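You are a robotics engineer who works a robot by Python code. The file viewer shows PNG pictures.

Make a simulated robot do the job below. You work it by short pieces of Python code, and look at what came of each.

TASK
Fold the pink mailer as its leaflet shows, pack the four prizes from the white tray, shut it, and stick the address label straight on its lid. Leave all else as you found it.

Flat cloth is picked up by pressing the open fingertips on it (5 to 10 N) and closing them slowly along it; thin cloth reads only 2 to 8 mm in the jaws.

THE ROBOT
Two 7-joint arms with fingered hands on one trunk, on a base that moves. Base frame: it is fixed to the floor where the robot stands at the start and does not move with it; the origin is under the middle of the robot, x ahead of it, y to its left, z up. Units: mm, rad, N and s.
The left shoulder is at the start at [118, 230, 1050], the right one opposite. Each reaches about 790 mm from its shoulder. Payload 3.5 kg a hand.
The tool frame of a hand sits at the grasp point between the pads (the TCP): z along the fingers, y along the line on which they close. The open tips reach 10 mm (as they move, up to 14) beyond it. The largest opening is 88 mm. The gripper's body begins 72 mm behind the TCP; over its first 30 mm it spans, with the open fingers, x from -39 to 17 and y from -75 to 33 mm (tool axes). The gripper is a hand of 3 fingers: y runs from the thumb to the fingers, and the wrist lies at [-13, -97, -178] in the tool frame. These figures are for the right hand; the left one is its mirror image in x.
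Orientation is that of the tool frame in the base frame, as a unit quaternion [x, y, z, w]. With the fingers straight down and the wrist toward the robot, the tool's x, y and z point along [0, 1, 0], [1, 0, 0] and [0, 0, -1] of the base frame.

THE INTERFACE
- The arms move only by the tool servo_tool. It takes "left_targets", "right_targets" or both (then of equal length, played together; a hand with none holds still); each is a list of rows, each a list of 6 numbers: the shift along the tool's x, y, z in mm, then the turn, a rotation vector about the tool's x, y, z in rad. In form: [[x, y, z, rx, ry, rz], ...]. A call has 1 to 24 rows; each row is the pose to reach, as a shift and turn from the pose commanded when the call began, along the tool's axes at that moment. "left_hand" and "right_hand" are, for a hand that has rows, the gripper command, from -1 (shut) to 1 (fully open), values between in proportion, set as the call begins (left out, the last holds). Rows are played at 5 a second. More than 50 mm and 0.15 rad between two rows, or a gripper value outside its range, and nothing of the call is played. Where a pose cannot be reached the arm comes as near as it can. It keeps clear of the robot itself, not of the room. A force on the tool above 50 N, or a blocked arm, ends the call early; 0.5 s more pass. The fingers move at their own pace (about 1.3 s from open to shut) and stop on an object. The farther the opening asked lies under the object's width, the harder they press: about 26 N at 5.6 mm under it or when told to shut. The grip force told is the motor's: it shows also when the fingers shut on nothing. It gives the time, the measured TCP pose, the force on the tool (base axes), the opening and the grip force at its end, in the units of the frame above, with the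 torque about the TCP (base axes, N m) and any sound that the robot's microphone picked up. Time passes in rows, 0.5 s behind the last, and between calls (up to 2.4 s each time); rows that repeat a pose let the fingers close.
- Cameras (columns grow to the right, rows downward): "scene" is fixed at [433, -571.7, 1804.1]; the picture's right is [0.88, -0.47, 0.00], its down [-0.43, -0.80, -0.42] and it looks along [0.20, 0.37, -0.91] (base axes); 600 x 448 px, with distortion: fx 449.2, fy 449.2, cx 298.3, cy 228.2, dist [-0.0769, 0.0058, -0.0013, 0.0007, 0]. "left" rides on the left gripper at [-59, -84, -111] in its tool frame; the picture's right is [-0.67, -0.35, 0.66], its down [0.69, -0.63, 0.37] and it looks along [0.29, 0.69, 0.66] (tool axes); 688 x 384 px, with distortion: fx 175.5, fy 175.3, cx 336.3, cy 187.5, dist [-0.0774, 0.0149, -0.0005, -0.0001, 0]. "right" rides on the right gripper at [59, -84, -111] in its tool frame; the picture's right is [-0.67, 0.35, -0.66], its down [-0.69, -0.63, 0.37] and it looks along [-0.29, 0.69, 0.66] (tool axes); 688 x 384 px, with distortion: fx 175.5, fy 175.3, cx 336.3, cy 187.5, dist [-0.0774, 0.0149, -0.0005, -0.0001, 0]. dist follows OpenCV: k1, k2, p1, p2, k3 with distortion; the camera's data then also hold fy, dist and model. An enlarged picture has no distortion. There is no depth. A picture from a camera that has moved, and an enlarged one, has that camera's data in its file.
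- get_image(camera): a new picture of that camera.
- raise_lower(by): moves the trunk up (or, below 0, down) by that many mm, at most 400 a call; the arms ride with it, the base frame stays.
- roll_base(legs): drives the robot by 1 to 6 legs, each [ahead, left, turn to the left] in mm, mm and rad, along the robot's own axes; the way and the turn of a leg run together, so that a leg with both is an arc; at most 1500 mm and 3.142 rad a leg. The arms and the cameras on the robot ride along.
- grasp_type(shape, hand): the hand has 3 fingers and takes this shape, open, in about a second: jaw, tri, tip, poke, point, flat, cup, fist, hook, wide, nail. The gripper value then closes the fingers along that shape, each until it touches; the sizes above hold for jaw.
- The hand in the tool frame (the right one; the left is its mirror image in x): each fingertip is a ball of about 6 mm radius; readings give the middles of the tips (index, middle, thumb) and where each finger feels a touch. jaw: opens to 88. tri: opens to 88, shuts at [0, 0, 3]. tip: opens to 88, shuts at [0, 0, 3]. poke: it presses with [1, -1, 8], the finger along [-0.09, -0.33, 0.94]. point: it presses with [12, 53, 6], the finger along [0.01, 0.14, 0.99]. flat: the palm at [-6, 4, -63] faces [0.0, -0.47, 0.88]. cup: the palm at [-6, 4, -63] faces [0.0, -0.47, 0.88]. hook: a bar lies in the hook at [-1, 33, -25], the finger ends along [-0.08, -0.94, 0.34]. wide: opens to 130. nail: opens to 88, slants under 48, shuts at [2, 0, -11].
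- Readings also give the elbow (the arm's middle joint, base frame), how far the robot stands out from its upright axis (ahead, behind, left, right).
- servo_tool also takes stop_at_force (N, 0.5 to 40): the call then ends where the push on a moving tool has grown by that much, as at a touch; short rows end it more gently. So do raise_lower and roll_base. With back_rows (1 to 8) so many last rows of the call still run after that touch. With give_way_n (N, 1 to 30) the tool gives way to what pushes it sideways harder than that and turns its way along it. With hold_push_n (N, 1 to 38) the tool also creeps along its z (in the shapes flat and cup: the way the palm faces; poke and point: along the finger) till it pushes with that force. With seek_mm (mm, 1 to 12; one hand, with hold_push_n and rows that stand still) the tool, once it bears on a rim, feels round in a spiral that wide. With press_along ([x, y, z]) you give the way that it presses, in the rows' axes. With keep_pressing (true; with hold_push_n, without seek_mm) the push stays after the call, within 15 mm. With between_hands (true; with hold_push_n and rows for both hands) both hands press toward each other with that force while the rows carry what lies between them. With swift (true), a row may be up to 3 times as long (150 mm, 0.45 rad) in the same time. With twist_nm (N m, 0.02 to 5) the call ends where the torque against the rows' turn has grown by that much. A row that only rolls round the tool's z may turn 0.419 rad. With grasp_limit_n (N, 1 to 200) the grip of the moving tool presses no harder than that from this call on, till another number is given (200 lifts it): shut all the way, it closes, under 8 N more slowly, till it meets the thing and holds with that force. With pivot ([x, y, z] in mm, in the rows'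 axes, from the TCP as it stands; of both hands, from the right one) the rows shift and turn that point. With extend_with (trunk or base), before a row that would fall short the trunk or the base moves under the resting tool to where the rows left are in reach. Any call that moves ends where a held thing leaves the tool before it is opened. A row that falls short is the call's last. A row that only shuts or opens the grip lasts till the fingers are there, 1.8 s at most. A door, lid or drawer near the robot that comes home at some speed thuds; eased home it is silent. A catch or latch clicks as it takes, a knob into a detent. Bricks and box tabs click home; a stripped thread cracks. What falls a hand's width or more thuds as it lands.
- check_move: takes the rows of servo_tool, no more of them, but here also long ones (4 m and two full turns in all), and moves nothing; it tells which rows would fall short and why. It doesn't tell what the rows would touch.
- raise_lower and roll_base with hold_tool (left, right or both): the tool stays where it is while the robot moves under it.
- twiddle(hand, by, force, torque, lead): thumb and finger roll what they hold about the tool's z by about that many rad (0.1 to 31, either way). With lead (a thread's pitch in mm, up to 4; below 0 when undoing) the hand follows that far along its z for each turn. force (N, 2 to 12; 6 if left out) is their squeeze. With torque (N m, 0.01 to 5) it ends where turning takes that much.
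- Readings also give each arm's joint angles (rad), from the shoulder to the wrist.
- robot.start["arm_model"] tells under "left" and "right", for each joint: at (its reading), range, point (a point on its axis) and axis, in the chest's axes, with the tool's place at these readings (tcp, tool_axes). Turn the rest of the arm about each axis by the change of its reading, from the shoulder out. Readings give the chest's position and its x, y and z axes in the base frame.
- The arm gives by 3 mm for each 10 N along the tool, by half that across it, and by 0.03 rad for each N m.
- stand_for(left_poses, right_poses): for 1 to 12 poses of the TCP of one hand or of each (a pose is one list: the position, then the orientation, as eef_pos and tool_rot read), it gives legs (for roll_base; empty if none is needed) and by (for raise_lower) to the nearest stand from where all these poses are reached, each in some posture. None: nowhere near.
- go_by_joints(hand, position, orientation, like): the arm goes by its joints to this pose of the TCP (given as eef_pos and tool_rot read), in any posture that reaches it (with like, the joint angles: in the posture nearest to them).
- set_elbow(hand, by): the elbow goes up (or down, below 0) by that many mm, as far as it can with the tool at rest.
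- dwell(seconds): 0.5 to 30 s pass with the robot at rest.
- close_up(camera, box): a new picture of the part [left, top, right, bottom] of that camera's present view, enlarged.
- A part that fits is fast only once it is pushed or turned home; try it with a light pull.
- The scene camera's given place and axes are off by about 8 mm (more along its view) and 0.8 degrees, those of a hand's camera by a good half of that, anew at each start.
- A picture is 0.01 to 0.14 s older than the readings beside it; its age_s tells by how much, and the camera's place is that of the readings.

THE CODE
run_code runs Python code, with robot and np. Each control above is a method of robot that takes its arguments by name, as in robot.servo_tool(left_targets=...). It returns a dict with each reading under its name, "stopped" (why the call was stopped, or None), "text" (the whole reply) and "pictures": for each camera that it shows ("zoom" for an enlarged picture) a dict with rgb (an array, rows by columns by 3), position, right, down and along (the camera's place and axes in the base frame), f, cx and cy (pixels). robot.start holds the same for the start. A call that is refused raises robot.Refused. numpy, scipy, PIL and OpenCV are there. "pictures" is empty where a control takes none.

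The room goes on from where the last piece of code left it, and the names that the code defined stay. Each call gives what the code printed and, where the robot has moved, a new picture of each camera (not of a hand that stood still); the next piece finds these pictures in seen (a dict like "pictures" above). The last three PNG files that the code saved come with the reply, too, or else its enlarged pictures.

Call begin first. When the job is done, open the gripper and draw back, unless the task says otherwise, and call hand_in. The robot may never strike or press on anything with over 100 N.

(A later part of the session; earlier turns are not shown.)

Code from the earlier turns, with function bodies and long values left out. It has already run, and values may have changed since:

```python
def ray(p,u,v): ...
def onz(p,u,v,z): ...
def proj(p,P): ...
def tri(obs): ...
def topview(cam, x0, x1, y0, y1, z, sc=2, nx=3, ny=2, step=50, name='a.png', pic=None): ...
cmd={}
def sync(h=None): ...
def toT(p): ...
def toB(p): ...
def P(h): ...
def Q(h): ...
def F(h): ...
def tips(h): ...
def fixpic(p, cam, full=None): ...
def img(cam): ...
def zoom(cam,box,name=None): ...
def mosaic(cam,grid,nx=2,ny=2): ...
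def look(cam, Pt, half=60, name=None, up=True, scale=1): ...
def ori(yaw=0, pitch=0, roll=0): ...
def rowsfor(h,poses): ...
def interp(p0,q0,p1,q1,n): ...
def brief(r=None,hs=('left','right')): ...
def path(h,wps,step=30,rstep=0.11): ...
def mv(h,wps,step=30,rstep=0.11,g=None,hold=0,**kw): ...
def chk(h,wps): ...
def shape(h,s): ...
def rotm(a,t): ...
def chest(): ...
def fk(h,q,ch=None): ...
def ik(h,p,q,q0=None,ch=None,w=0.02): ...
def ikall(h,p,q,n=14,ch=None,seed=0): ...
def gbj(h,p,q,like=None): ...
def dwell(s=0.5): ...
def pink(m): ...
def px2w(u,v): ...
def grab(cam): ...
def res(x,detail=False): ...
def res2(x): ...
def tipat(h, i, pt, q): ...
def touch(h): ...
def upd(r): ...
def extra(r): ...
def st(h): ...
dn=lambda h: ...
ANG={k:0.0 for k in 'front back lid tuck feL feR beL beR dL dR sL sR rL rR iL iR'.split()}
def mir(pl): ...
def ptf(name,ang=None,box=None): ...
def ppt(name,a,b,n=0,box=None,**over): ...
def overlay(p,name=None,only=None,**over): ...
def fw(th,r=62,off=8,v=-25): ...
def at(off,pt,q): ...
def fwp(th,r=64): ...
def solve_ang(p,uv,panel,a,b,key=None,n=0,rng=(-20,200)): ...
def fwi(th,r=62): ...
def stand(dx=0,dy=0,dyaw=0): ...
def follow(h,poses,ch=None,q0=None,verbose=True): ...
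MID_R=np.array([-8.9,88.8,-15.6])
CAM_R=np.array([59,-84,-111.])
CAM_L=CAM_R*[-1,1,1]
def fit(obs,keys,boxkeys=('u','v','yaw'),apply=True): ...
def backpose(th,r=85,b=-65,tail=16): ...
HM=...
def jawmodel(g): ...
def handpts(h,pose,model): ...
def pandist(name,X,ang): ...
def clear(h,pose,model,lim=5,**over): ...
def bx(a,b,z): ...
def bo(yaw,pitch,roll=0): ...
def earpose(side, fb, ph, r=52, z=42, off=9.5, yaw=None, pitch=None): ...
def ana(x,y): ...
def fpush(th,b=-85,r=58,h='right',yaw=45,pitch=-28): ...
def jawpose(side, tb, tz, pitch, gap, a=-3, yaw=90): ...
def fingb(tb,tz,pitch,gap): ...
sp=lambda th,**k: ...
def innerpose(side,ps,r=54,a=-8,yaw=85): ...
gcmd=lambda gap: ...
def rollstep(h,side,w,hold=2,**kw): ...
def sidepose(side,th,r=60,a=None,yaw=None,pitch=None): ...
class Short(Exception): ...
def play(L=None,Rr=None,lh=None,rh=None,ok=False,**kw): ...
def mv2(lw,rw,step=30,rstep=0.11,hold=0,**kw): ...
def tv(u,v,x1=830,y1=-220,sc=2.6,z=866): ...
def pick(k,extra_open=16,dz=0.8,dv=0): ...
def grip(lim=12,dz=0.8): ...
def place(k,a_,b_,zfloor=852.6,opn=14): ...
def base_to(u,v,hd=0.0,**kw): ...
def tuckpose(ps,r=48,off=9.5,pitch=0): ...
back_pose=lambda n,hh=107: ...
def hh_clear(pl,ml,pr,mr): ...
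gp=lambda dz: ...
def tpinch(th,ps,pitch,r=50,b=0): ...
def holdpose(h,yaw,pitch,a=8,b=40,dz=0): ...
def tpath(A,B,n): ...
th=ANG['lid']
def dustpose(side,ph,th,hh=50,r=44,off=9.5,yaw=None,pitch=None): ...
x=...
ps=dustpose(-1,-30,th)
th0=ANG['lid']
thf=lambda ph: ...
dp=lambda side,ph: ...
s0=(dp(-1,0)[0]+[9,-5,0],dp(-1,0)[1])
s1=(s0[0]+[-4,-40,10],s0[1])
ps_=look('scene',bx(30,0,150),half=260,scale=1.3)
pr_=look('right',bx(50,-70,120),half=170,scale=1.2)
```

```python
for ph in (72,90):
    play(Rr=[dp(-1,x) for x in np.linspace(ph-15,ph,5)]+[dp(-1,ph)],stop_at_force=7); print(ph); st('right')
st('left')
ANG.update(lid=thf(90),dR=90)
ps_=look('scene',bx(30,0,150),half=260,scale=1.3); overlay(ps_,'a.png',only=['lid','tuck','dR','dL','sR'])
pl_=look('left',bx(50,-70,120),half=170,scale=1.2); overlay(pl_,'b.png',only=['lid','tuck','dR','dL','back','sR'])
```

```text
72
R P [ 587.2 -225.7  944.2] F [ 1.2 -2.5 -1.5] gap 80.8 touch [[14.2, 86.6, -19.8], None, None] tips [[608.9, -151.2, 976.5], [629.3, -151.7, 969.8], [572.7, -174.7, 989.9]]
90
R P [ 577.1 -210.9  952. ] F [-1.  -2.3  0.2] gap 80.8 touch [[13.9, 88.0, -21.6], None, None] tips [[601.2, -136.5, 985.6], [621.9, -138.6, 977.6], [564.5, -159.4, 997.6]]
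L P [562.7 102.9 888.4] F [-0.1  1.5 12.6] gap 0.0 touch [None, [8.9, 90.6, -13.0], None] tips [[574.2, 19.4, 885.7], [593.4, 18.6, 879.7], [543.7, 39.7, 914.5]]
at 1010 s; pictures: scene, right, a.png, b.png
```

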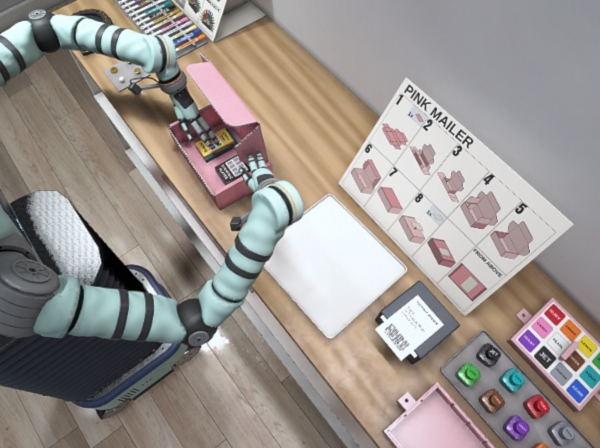

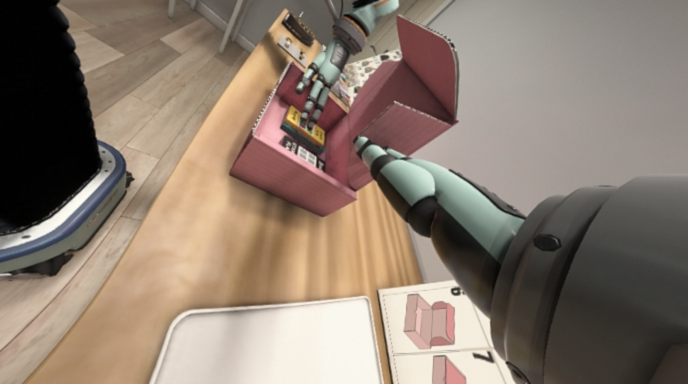

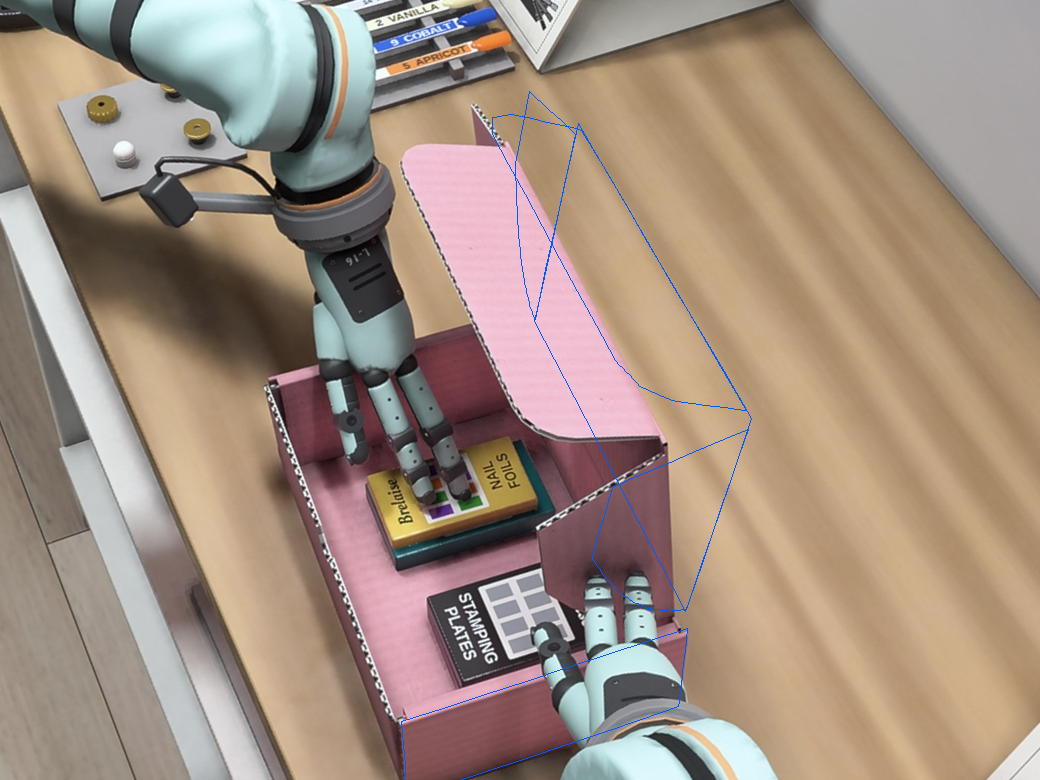

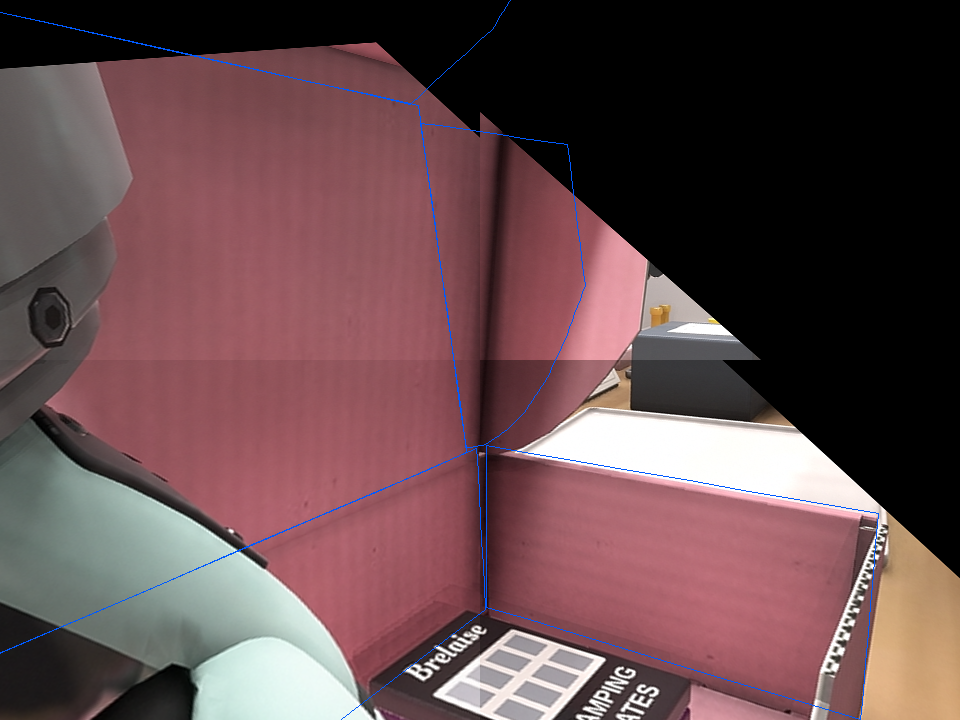

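```python
fit([(ps_,(664,443),'lid',292,-105.2),(ps_,(505,144),'lid',292,105.2),(ps_,(537,527),'dR',262,-169),(ps_,(473,106),'dL',262,169),(ps_,(402,163),'tuck',358.5,78),(ps_,(518,413),'tuck',358.5,-78),
 (ps_,(267,385),'base',-77,116,75),(ps_,(401,724),'base',-75,-118.5,76),(pl_,(641,330),'dR',210.5,-169),(pl_,(480,455),'lid',147.5,-105.2)],['lid','tuck','back','dR','dL'])
th1=ANG['lid']
def flaploc(nm,X): Rm,t=ptf(nm); L=(np.array(X)-t)@Rm; return np.c_[L[:,0]-147.5,np.abs(L[:,1])-105.2,L[:,2]].round(1)
print(flaploc('dR',tips('right')))
thf2=lambda ph: np.interp(ph,[90,125],[th1,th1-8])
for ph in (95,110,126):
    ps=dustpose(-1,ph,thf2(ph),hh=58,r=42); print(ph,ps[0].round(),clear('right',ps,HM['flat'],8,dR=ph,lid=thf2(ph)))
overlay(ps_,'a.png',only=['lid','tuck','dR','dL','sR'])
```

```text
{'u': 582.2, 'v': -22.2, 'yaw': -3.9, 'lid': 4.9, 'tuck': 62.1, 'back': 90.6, 'dR': 92.5, 'dL': -2.1} res [1.7 0.5 0.2 0.2 4.2 4.5 2.6 1.2 0.7 0.8]
[[ 64.5  40.8  -9.5]
 [ 54.6  20.8  -9.2]
 [ 79.9  73.4 -36.2]]
95 [ 555. -207.  952.] ['mid-dR:0', 'idx-dR:2']
110 [ 556. -194.  955.] ['mid-dR:0', 'idx-dR:7']
126 [ 561. -181.  957.] ['mid-dR:0']
at 1010 s; pictures: a.png
```

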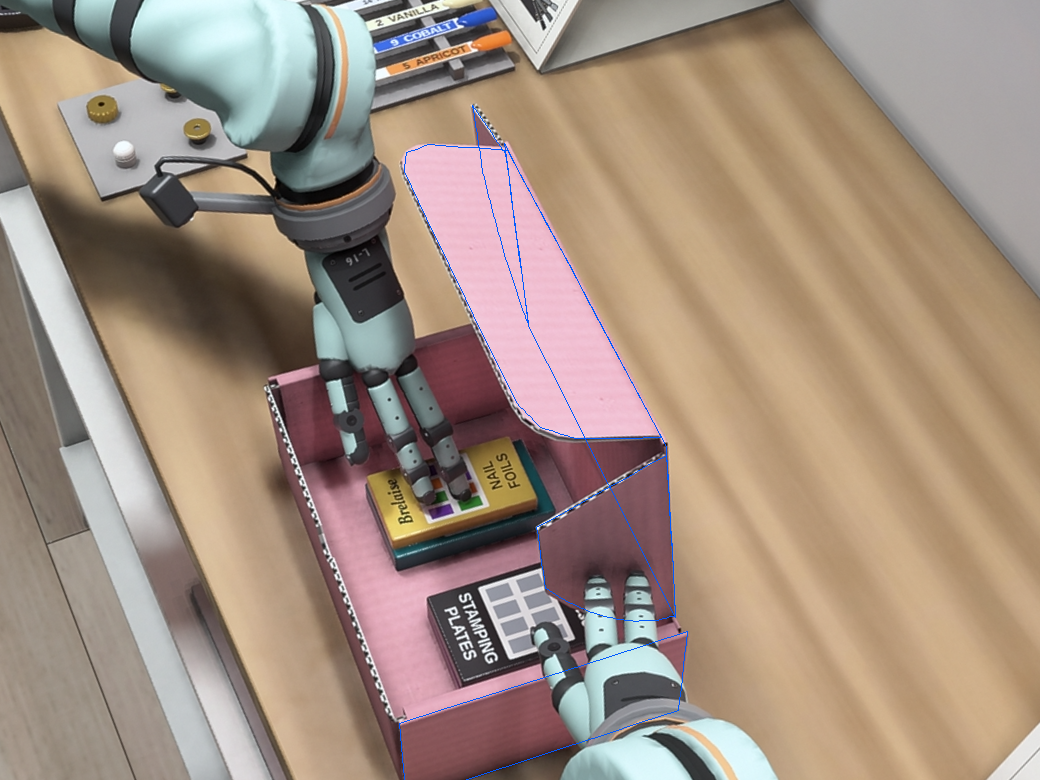

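```python
W=[dustpose(-1,ph,thf2(ph),hh=56,r=r_) for ph,r_ in ((98,28),(106,33),(114,37),(122,39))]
mv('right',W,step=4,hold=1,stop_at_force=7); st('right')
ANG.update(lid=thf2(122),dR=122)
ps_=look('scene',bx(30,0,150),half=260,scale=1.3); overlay(ps_,'a.png',only=['lid','tuck','dR','dL','sR'])
pr_=look('right',bx(50,-70,140),half=170,scale=1.2); overlay(pr_,'b.png',only=['lid','tuck','dR','dL','back','sR'])
```

```text
R P [ 562.9 -187.1  955.3] F [-0.6 -3.1 -0.3] gap 80.8 touch [None, [-11.2, 96.8, -19.0], None] tips [[593.2, -115.7, 988.0], [612.8, -117.1, 989.3], [554.8, -134.7, 1000.9]]
at 1012 s; pictures: scene, right, a.png, b.png
```

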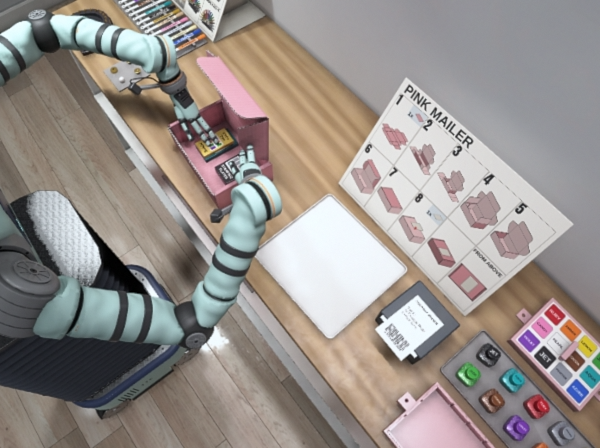

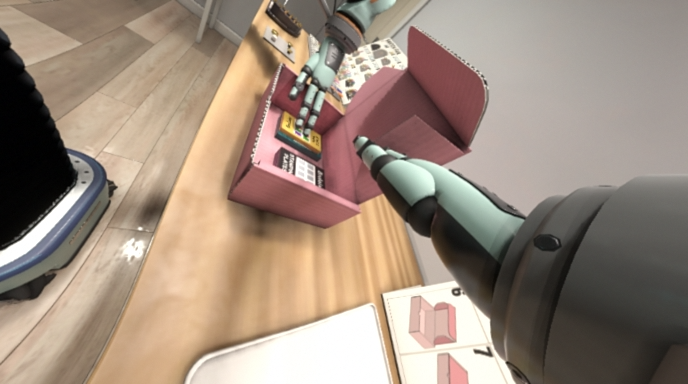

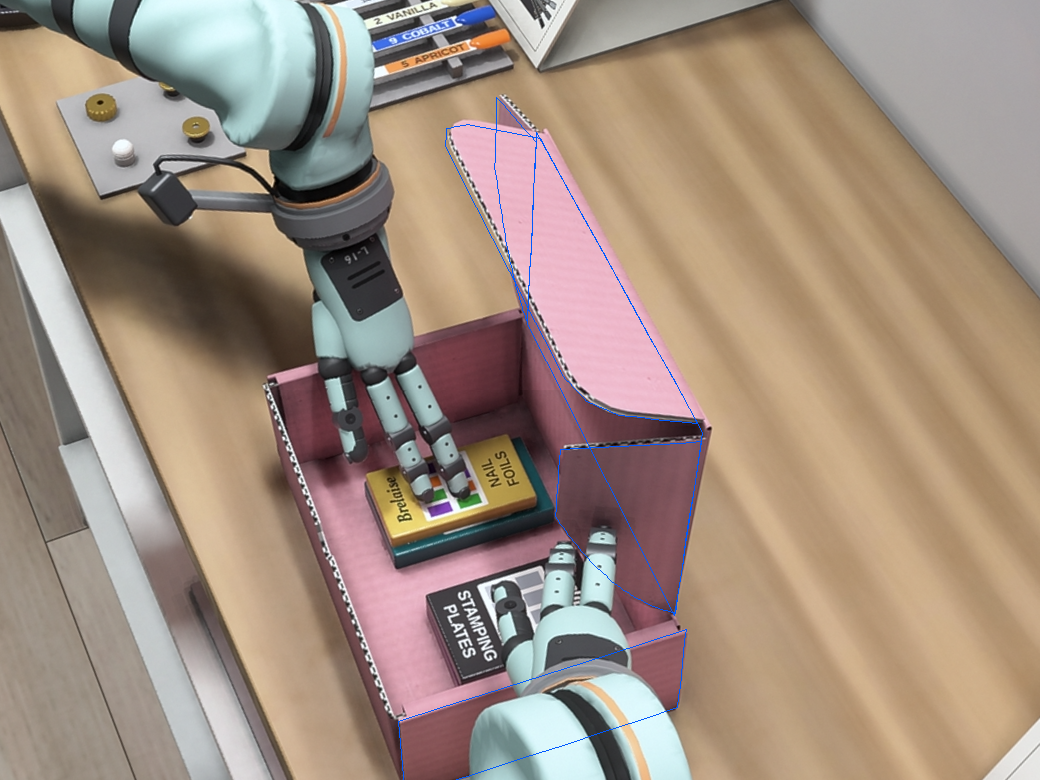

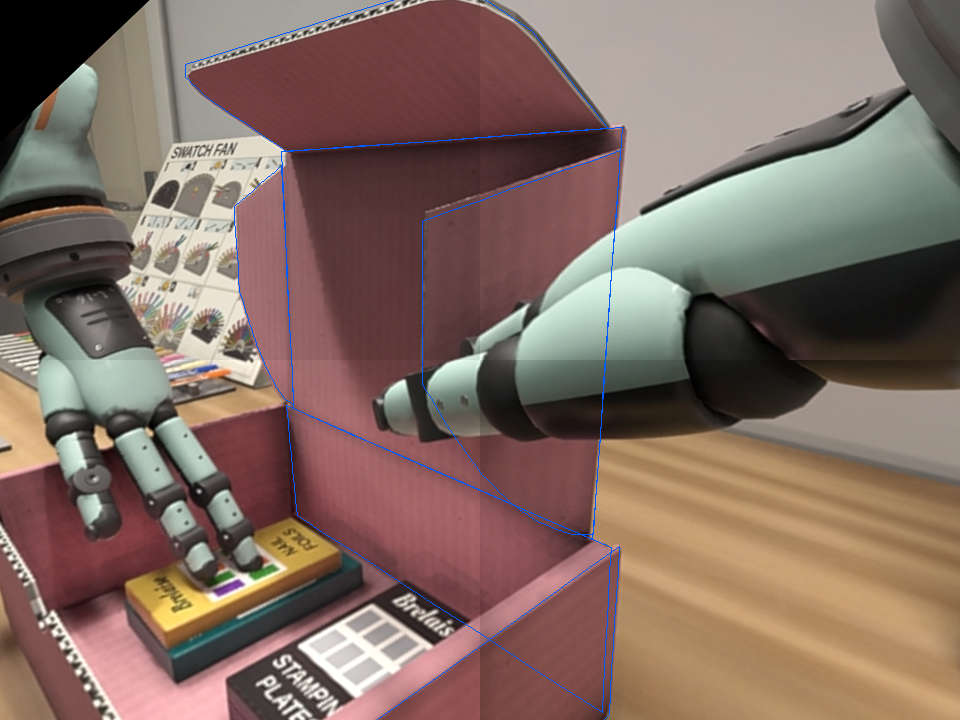

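```python
p0,q0=cmd['right']
mv('right',[p0+[-4,-20,0],p0+[-12,-75,15]],step=6,hold=2)
ANG.update(dR=88,lid=0)
ps_=look('scene',bx(30,0,150),half=260,scale=1.3); overlay(ps_,'a.png',only=['lid','tuck','dR','dL','sR'])
pr_=look('right',bx(50,-70,140),half=170,scale=1.2); overlay(pr_,'b.png',only=['lid','tuck','dR','dL','back','sR'])
```

```text
at 1015 s; pictures: scene, right, a.png, b.png
```

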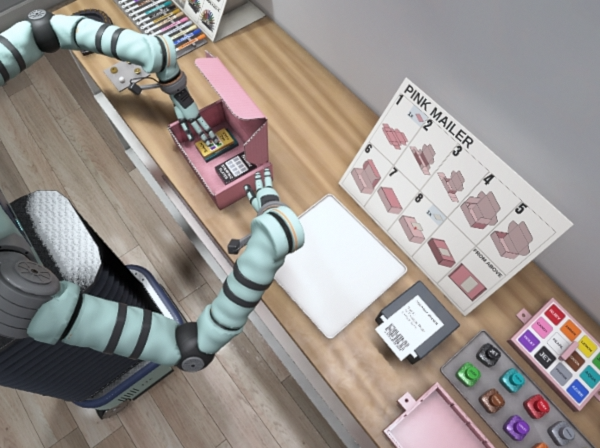

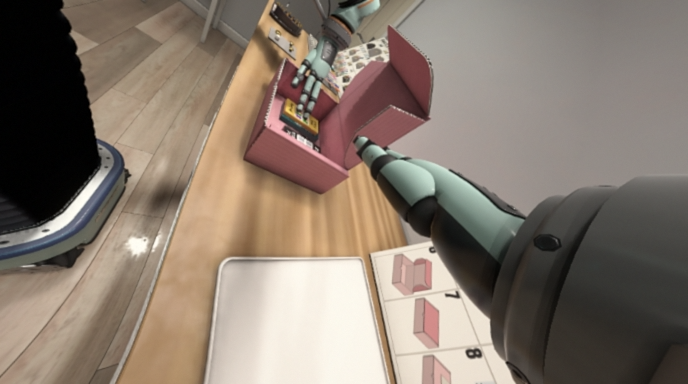

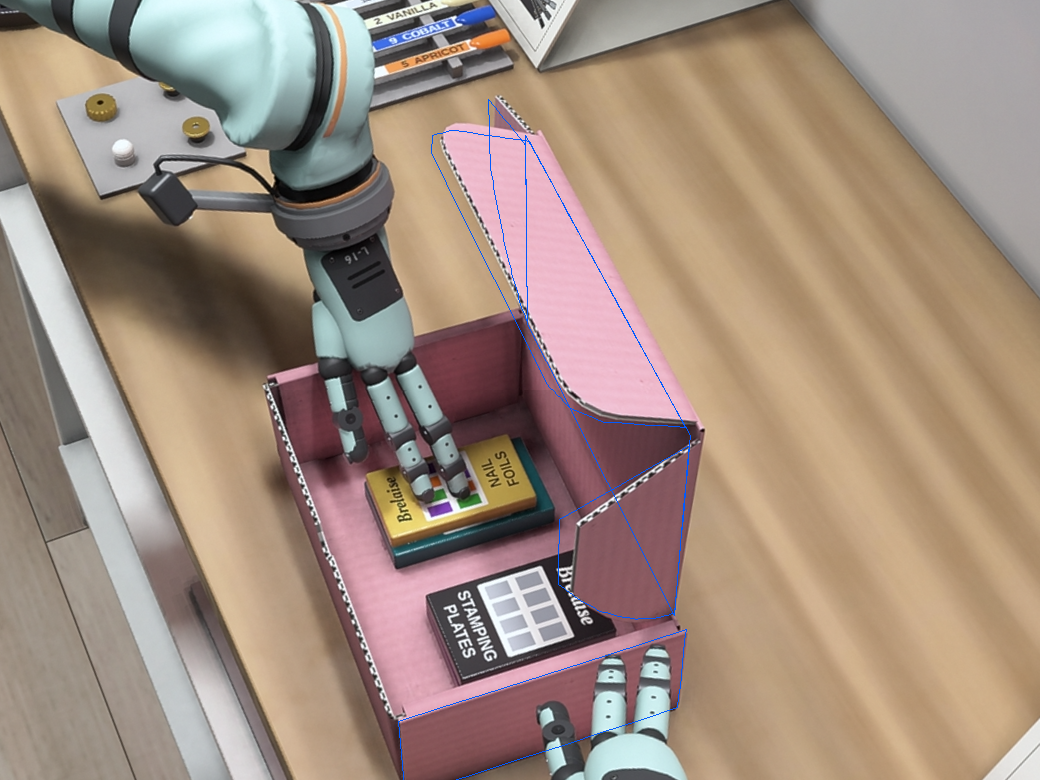

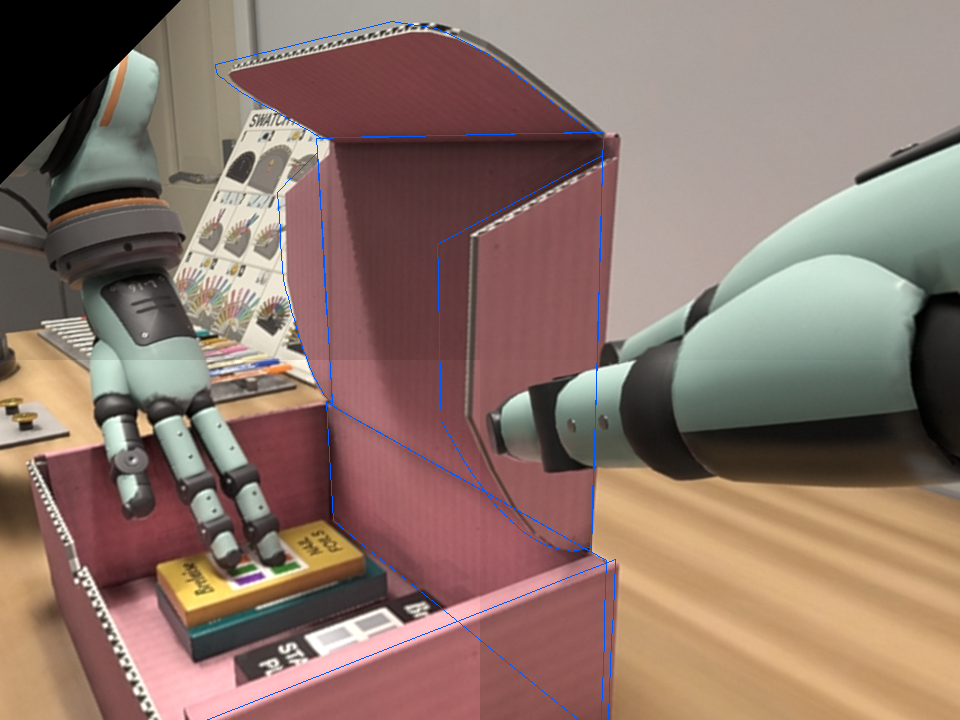

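```python
fit([(ps_,(699,428),'lid',292,-105.2),(ps_,(538,132),'lid',292,105.2),(ps_,(578,523),'dR',262,-169),(ps_,(496,98),'dL',262,169),(ps_,(441,142),'tuck',358.5,78),(ps_,(565,388),'tuck',358.5,-78),
 (ps_,(266,385),'base',-77,116,75),(ps_,(400,722),'base',-75,-118.5,76),(pr_,(470,237),'dR',262,-169),(pr_,(466,413),'dR',210.5,-169),(pr_,(613,135),'lid',292,-105.2),(pr_,(330,404),'lid',147.5,105.2),(pr_,(286,193),'dL',262,169),(pr_,(592,548),'lid',147.5,-105.2)],['lid','tuck','back','dR','dL'])
overlay(pr_,'b.png',only=['lid','tuck','dR','dL','back','sR'])
```

```text
{'u': 582.0, 'v': -22.0, 'yaw': -3.6, 'lid': -2.3, 'tuck': 63.9, 'back': 90.4, 'dR': 81.8, 'dL': -2.7} res [2.4 1.1 0.5 0.8 3.7 4.8 3.5 1.5 0.3 1.1 1.7 1.2 0.7 1.1]
at 1015 s; pictures: b.png
```

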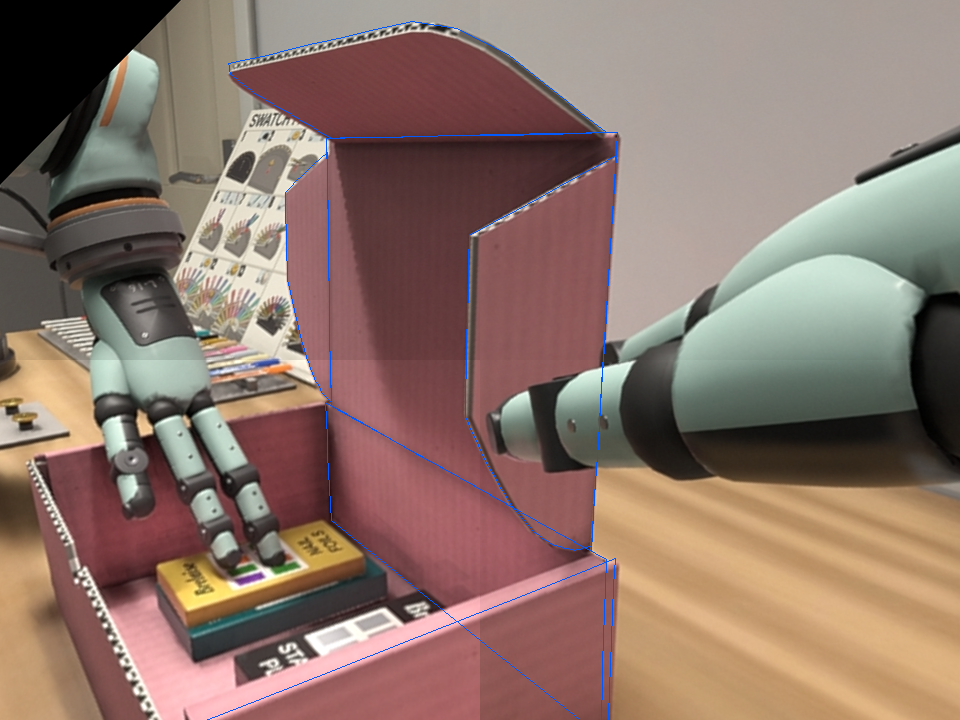

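```python
th1=ANG['lid']
W=[dustpose(-1,ph,th_,hh=58,r=r_,off=o) for ph,r_,th_,o in ((86,38,th1,22),(95,38,th1,9.5),(110,38,th1-1,9.5),(122,39,th1-3,9.5),(131,39,th1-5,9.5))]
mv('right',W[:1],step=15); mv('right',W[1:],step=5,hold=1,stop_at_force=7); st('right')
ANG.update(lid=th1-5,dR=131)
ps_=look('scene',bx(30,0,150),half=260,scale=1.3); overlay(ps_,'a.png',only=['lid','tuck','dR','dL','sR'])
p0,q0=cmd['right']
mv('right',[p0+[-6,-20,0],p0+[-14,-80,15]],step=6,hold=2)
ANG.update(dR=90,lid=th1-2)
pr_=look('right',bx(50,-70,140),half=170,scale=1.2); overlay(pr_,'b.png',only=['lid','tuck','dR','dL','back','sR'])
ps_=look('scene',bx(30,0,150),half=260,scale=1.3); overlay(ps_,'c.png',only=['lid','tuck','dR','dL','sR'])
```

```text
R P [ 568.9 -178.6  957.3] F [-0.8 -2.6  0. ] gap 80.8 touch [None, [-12.5, 93.5, -13.9], None] tips [[600.6, -107.8, 989.7], [621.5, -110.8, 984.3], [562.0, -126.1, 1002.9]]
at 1023 s; pictures: scene, right, a.png, b.png, c.png
```

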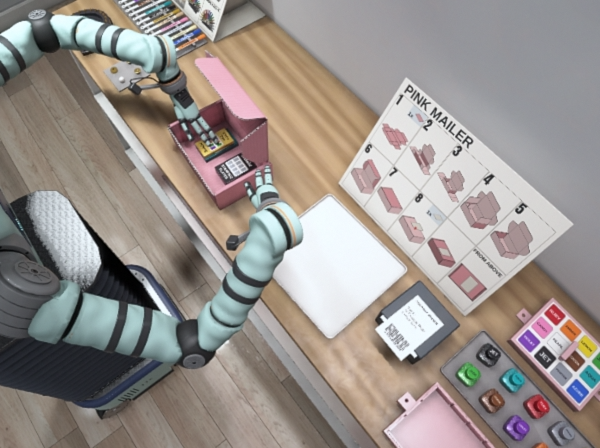

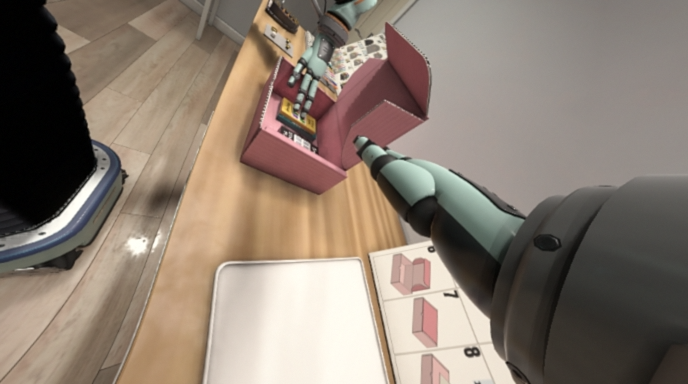

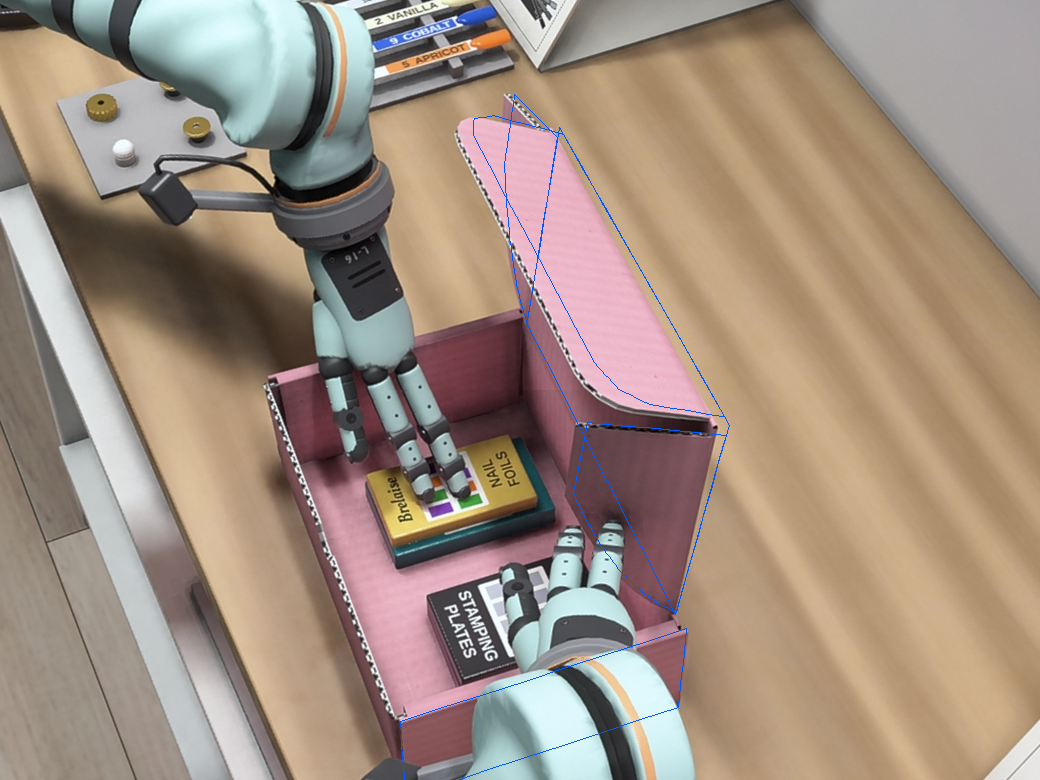

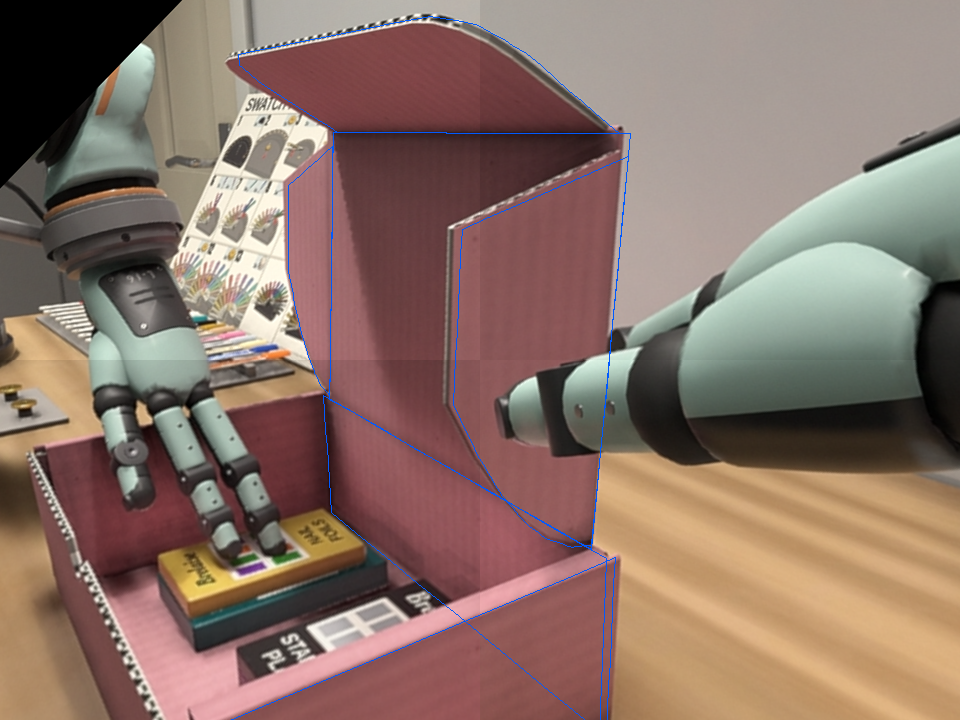

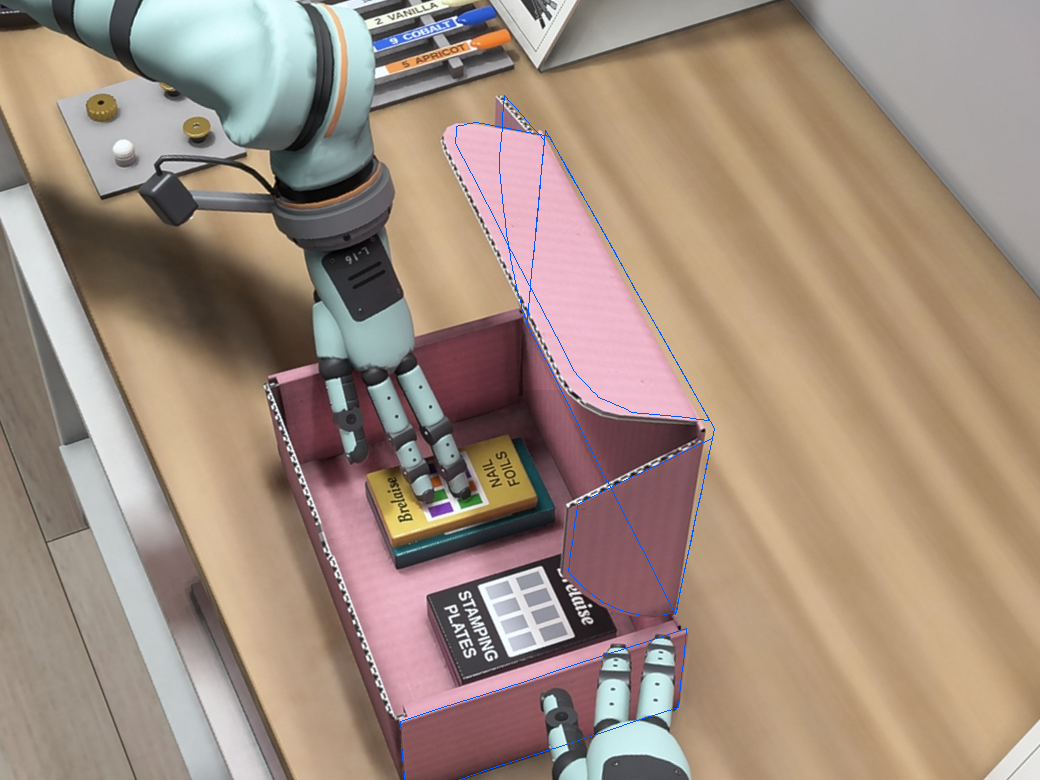

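```python
ANG.update(lid=-2.5,dR=91,tuck=63)
p0,q0=cmd['left']; sync('left'); p0,q0=cmd['left']
mv('left',[p0+[0,0,12]],step=5); mv('left',[p0+[-35,25,100]],step=25); mv('left',[(np.array([520,290,1060.]),ori(-70,5))])
for yaw in (20,30,40,50):
  for pitch in (-15,-20,-25):
    hp=holdpose('right',yaw,pitch,a=-8,b=40)
    x,e=ik('right',*hp)
    print(yaw,pitch,round(e,3),x.round(2),set(sum([clear('right',hp,HM['flat'],14,lid=t) for t in (-3,20)],[])))
ps_=look('scene',bx(30,0,150),half=260,scale=1.3); overlay(ps_,'a.png',only=['lid','tuck','dR','dL','sR','sL'])
pl_=look('left',bx(50,50,140),half=200,scale=1.2); overlay(pl_,'b.png',only=['lid','tuck','dR','dL','back','sL'])
```

```text
20 -15 0.001 [ 0.86  0.58 -0.52  2.08  1.67 -2.43  1.68] {'idx-front:13', 'th2-front:4', 'th1-front:11'}
20 -20 0.001 [ 0.98  0.66 -0.61  2.02  1.81 -2.38  1.73] {'th2-front:10'}
20 -25 0.001 [ 1.08  0.7  -0.69  1.94  1.93 -2.35  1.74] {'wrist-tuck:10'}
30 -15 0.001 [ 0.81  0.58 -0.43  2.07  1.68 -2.38  1.41] {'th2-front:2', 'idx-front:13', 'th1-front:11'}
30 -20 0.001 [ 0.93  0.66 -0.53  2.    1.81 -2.36  1.47] {'th2-front:7'}
30 -25 0.001 [ 1.03  0.7  -0.62  1.93  1.93 -2.35  1.51] {'th2-front:12', 'wrist-tuck:4'}
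40 -15 0.0 [ 0.79  0.59 -0.37  2.03  1.71 -2.33  1.14] {'th2-front:1', 'th1-front:11'}
40 -20 0.0 [ 0.9   0.65 -0.46  1.97  1.83 -2.34  1.23] {'th2-front:6'}
40 -25 0.001 [ 1.    0.7  -0.56  1.9   1.94 -2.35  1.28] {'th2-front:10', 'wrist-tuck:-1'}
50 -15 0.0 [ 0.79  0.59 -0.32  1.97  1.76 -2.3   0.9 ] {'th2-front:2', 'th1-front:11'}
50 -20 0.0 [ 0.89  0.65 -0.41  1.92  1.86 -2.34  0.99] {'wrist-dR:14', 'wrist-tuck:10', 'th2-front:6'}
50 -25 0.0 [ 0.99  0.69 -0.51  1.86  1.96 -2.36  1.06] {'wrist-dR:10', 'th2-front:9', 'palm-dR:10', 'wrist-tuck:-6'}
at 1027 s; pictures: scene, left, a.png, b.png
```

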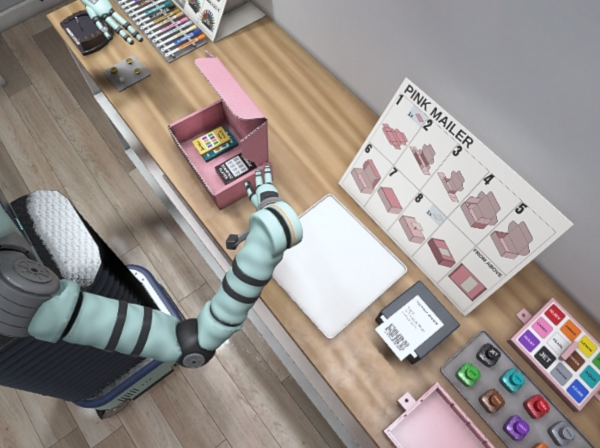

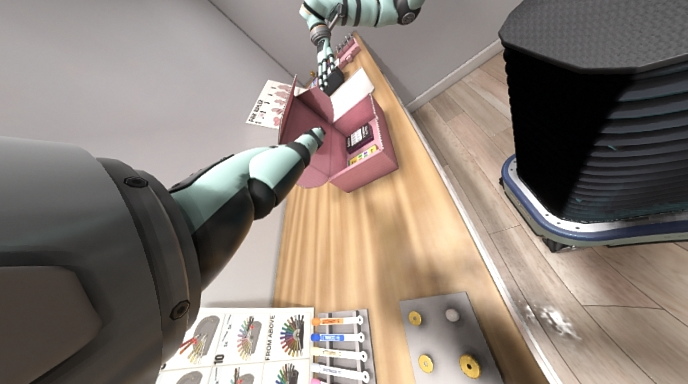

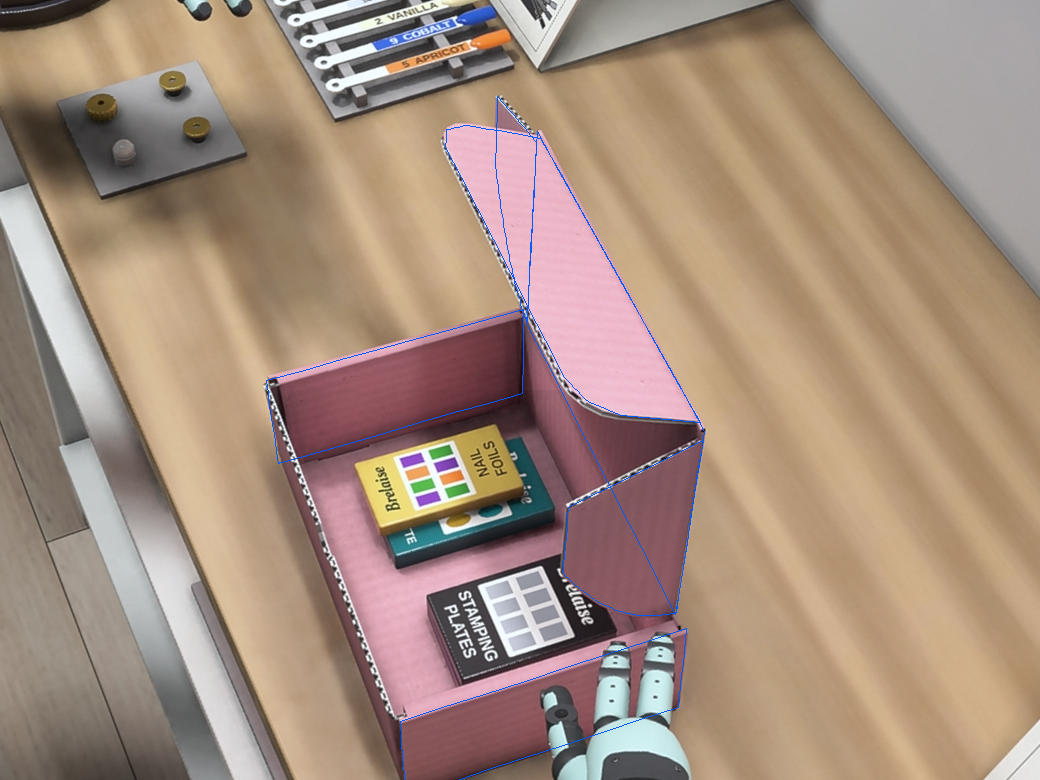

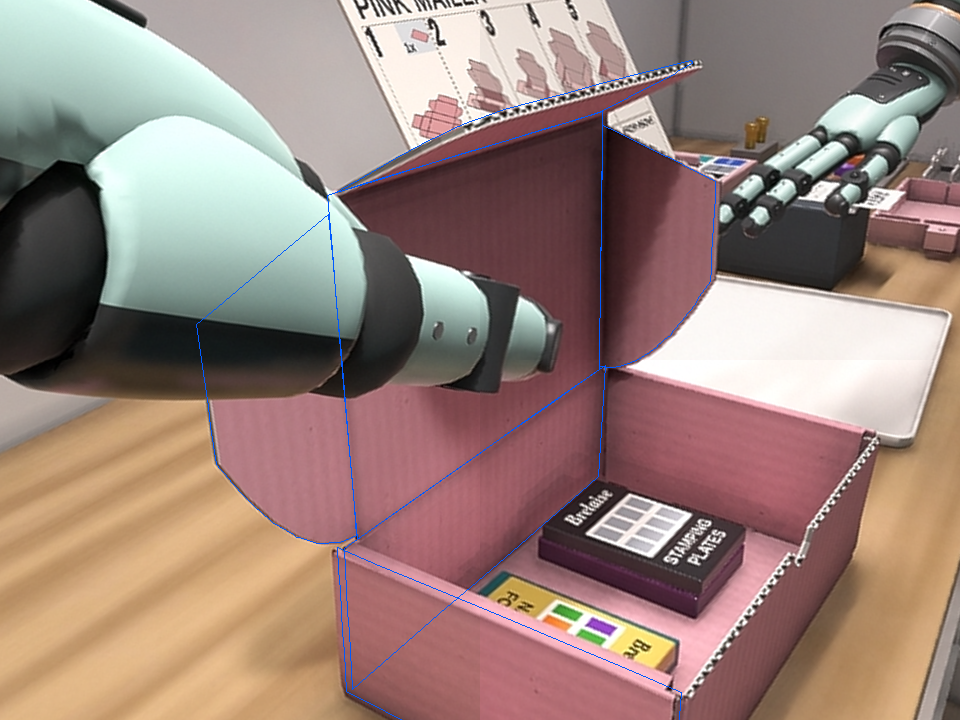

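```python
hp=holdpose('right',24,-19,a=0,b=42)
print(set(sum([clear('right',hp,HM['flat'],14,lid=t) for t in (-3,20)],[])))
up=(hp[0]+[-35,-10,100],hp[1]); print(clear('right',up,HM['flat'],20))
p0,q0=cmd['right']
W=[(p0+[-50,-10,25],q0),(np.array([490,-170,1010.]),bo(45,-8)),up]
for w in path('right',W): 
    c=clear('right',w,HM['flat'],20)
    if c: print(c)
mv('right',W); mv('right',[(hp[0]+[0,0,12],hp[1])],step=20)
mv('right',[(hp[0]+[0,0,-8],hp[1])],step=4,stop_at_force=4); st('right')
mv('right',[None],hold=12,hold_push_n=12,keep_pressing=True,press_along=dn('right')); st('right')
th0=ANG['lid']
thf=lambda ph: th0+np.interp(ph,[0,15,35,60,80,90,125],[0,9,17,15,11,9,2])
s0=(dp(1,0)[0]+[9,5,0],dp(1,0)[1]); s1=(s0[0]+[0,40,10],s0[1])
print(clear('left',s0,HM['flat'],8),clear('left',s1,HM['flat'],15))
chk('left',[(s1[0]+[-40,10,70],s1[1]),s1,s0]+[dp(1,ph) for ph in (0,30,60,90,125)])
for ph in (0,60,125): ps=dp(1,ph); print('cam',(ps[0]+ps[1].apply(CAM_L)).round(),'wrist',(ps[0]+ps[1].apply([13,-97,-178])).round())
```

```text
set()
[]
R P [493.6 -88.2 890.3] F [-0.7  0.8  2.7] gap 80.8 touch [None, [-8.9, 91.5, -14.4], None] tips [[568.1, -49.5, 885.0], [582.2, -65.0, 878.7], [535.5, -36.9, 912.8]]
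R P [492.9 -87.1 886.8] F [-2.8 -0.3 11.9] gap 80.8 touch [None, [-8.7, 92.3, -15.8], None] tips [[567.6, -48.6, 883.8], [582.4, -64.1, 878.7], [534.2, -36.1, 910.8]]
['idx-dL:5'] []
every row is in reach
left fingertips at the last pose, as now bent (base frame): [[580.0, 159.0, 973.0], [601.0, 163.0, 971.0], [540.0, 176.0, 988.0]]
cam [ 608.  292. 1041.] wrist [ 677.  322. 1105.]
cam [ 526.  271. 1032.] wrist [ 591.  310. 1097.]
cam [ 483.  205. 1044.] wrist [ 540.  254. 1108.]
at 1036 s; pictures: scene, right
```

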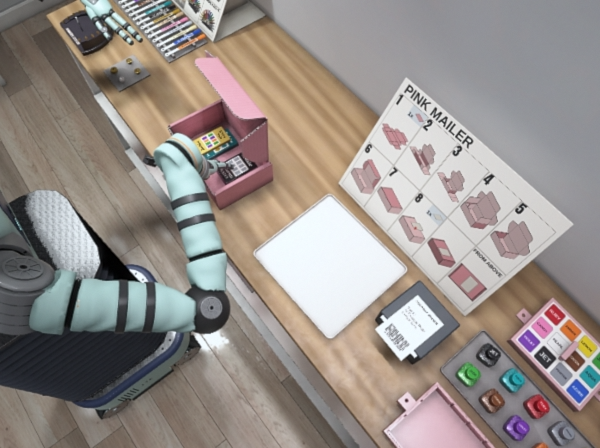

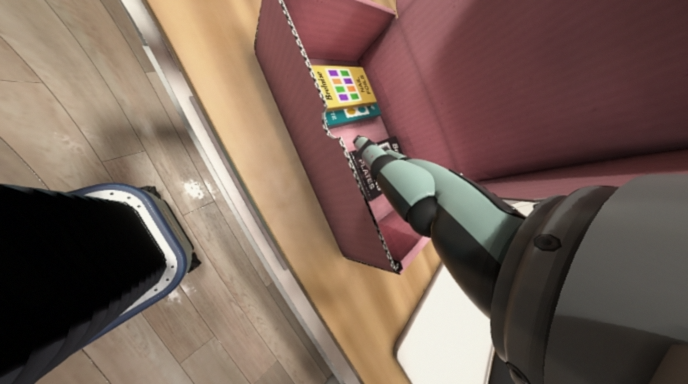

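```python
mv('left',[(s1[0]+[-40,10,70],s1[1])]); mv('left',[s1],step=20); mv('left',[s0],step=8,stop_at_force=3); st('left')
for ph in (15,35,55):
    play(L=[dp(1,x) for x in np.linspace(ph-17,ph,5)]+[dp(1,ph)],stop_at_force=9); print(ph); st('left')
ANG.update(lid=thf(55),dL=50)
ps_=look('scene',bx(30,0,150),half=260,scale=1.3); overlay(ps_,'a.png',only=['lid','tuck','dR','dL','sR','sL'])
pl_=look('left',bx(50,70,130),half=170,scale=1.2); overlay(pl_,'b.png',only=['lid','tuck','dR','dL','back','sL'])
```

```text
L P [685.9 205.7 942.8] F [ 0.2  0.4 -0.2] gap 0.0 touch None tips [[685.1, 127.4, 973.8], [703.5, 121.8, 972.2], [656.7, 160.9, 989.4]]
15
L P [653.6 203.7 941.7] F [ 1.1 -0.2 -0.1] gap 0.0 touch [[-15.0, 68.3, -33.8], None, None] tips [[656.0, 125.1, 974.6], [674.3, 120.5, 971.0], [625.8, 157.6, 988.0]]
35
L P [632.9 201.  936.9] F [3.5 0.1 1.2] gap 0.0 touch [[-14.2, 84.3, -19.2], None, None] tips [[638.4, 123.2, 969.0], [657.5, 119.1, 966.9], [607.8, 154.4, 984.1]]
55
L P [616.2 192.4 934.7] F [3.3 0.9 0.7] gap 80.5 touch [[-12.6, 87.1, -18.6], None, None] tips [[625.0, 115.9, 965.9], [644.4, 111.5, 964.5], [593.1, 144.5, 981.6]]
at 1048 s; pictures: scene, left, a.png, b.png
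```

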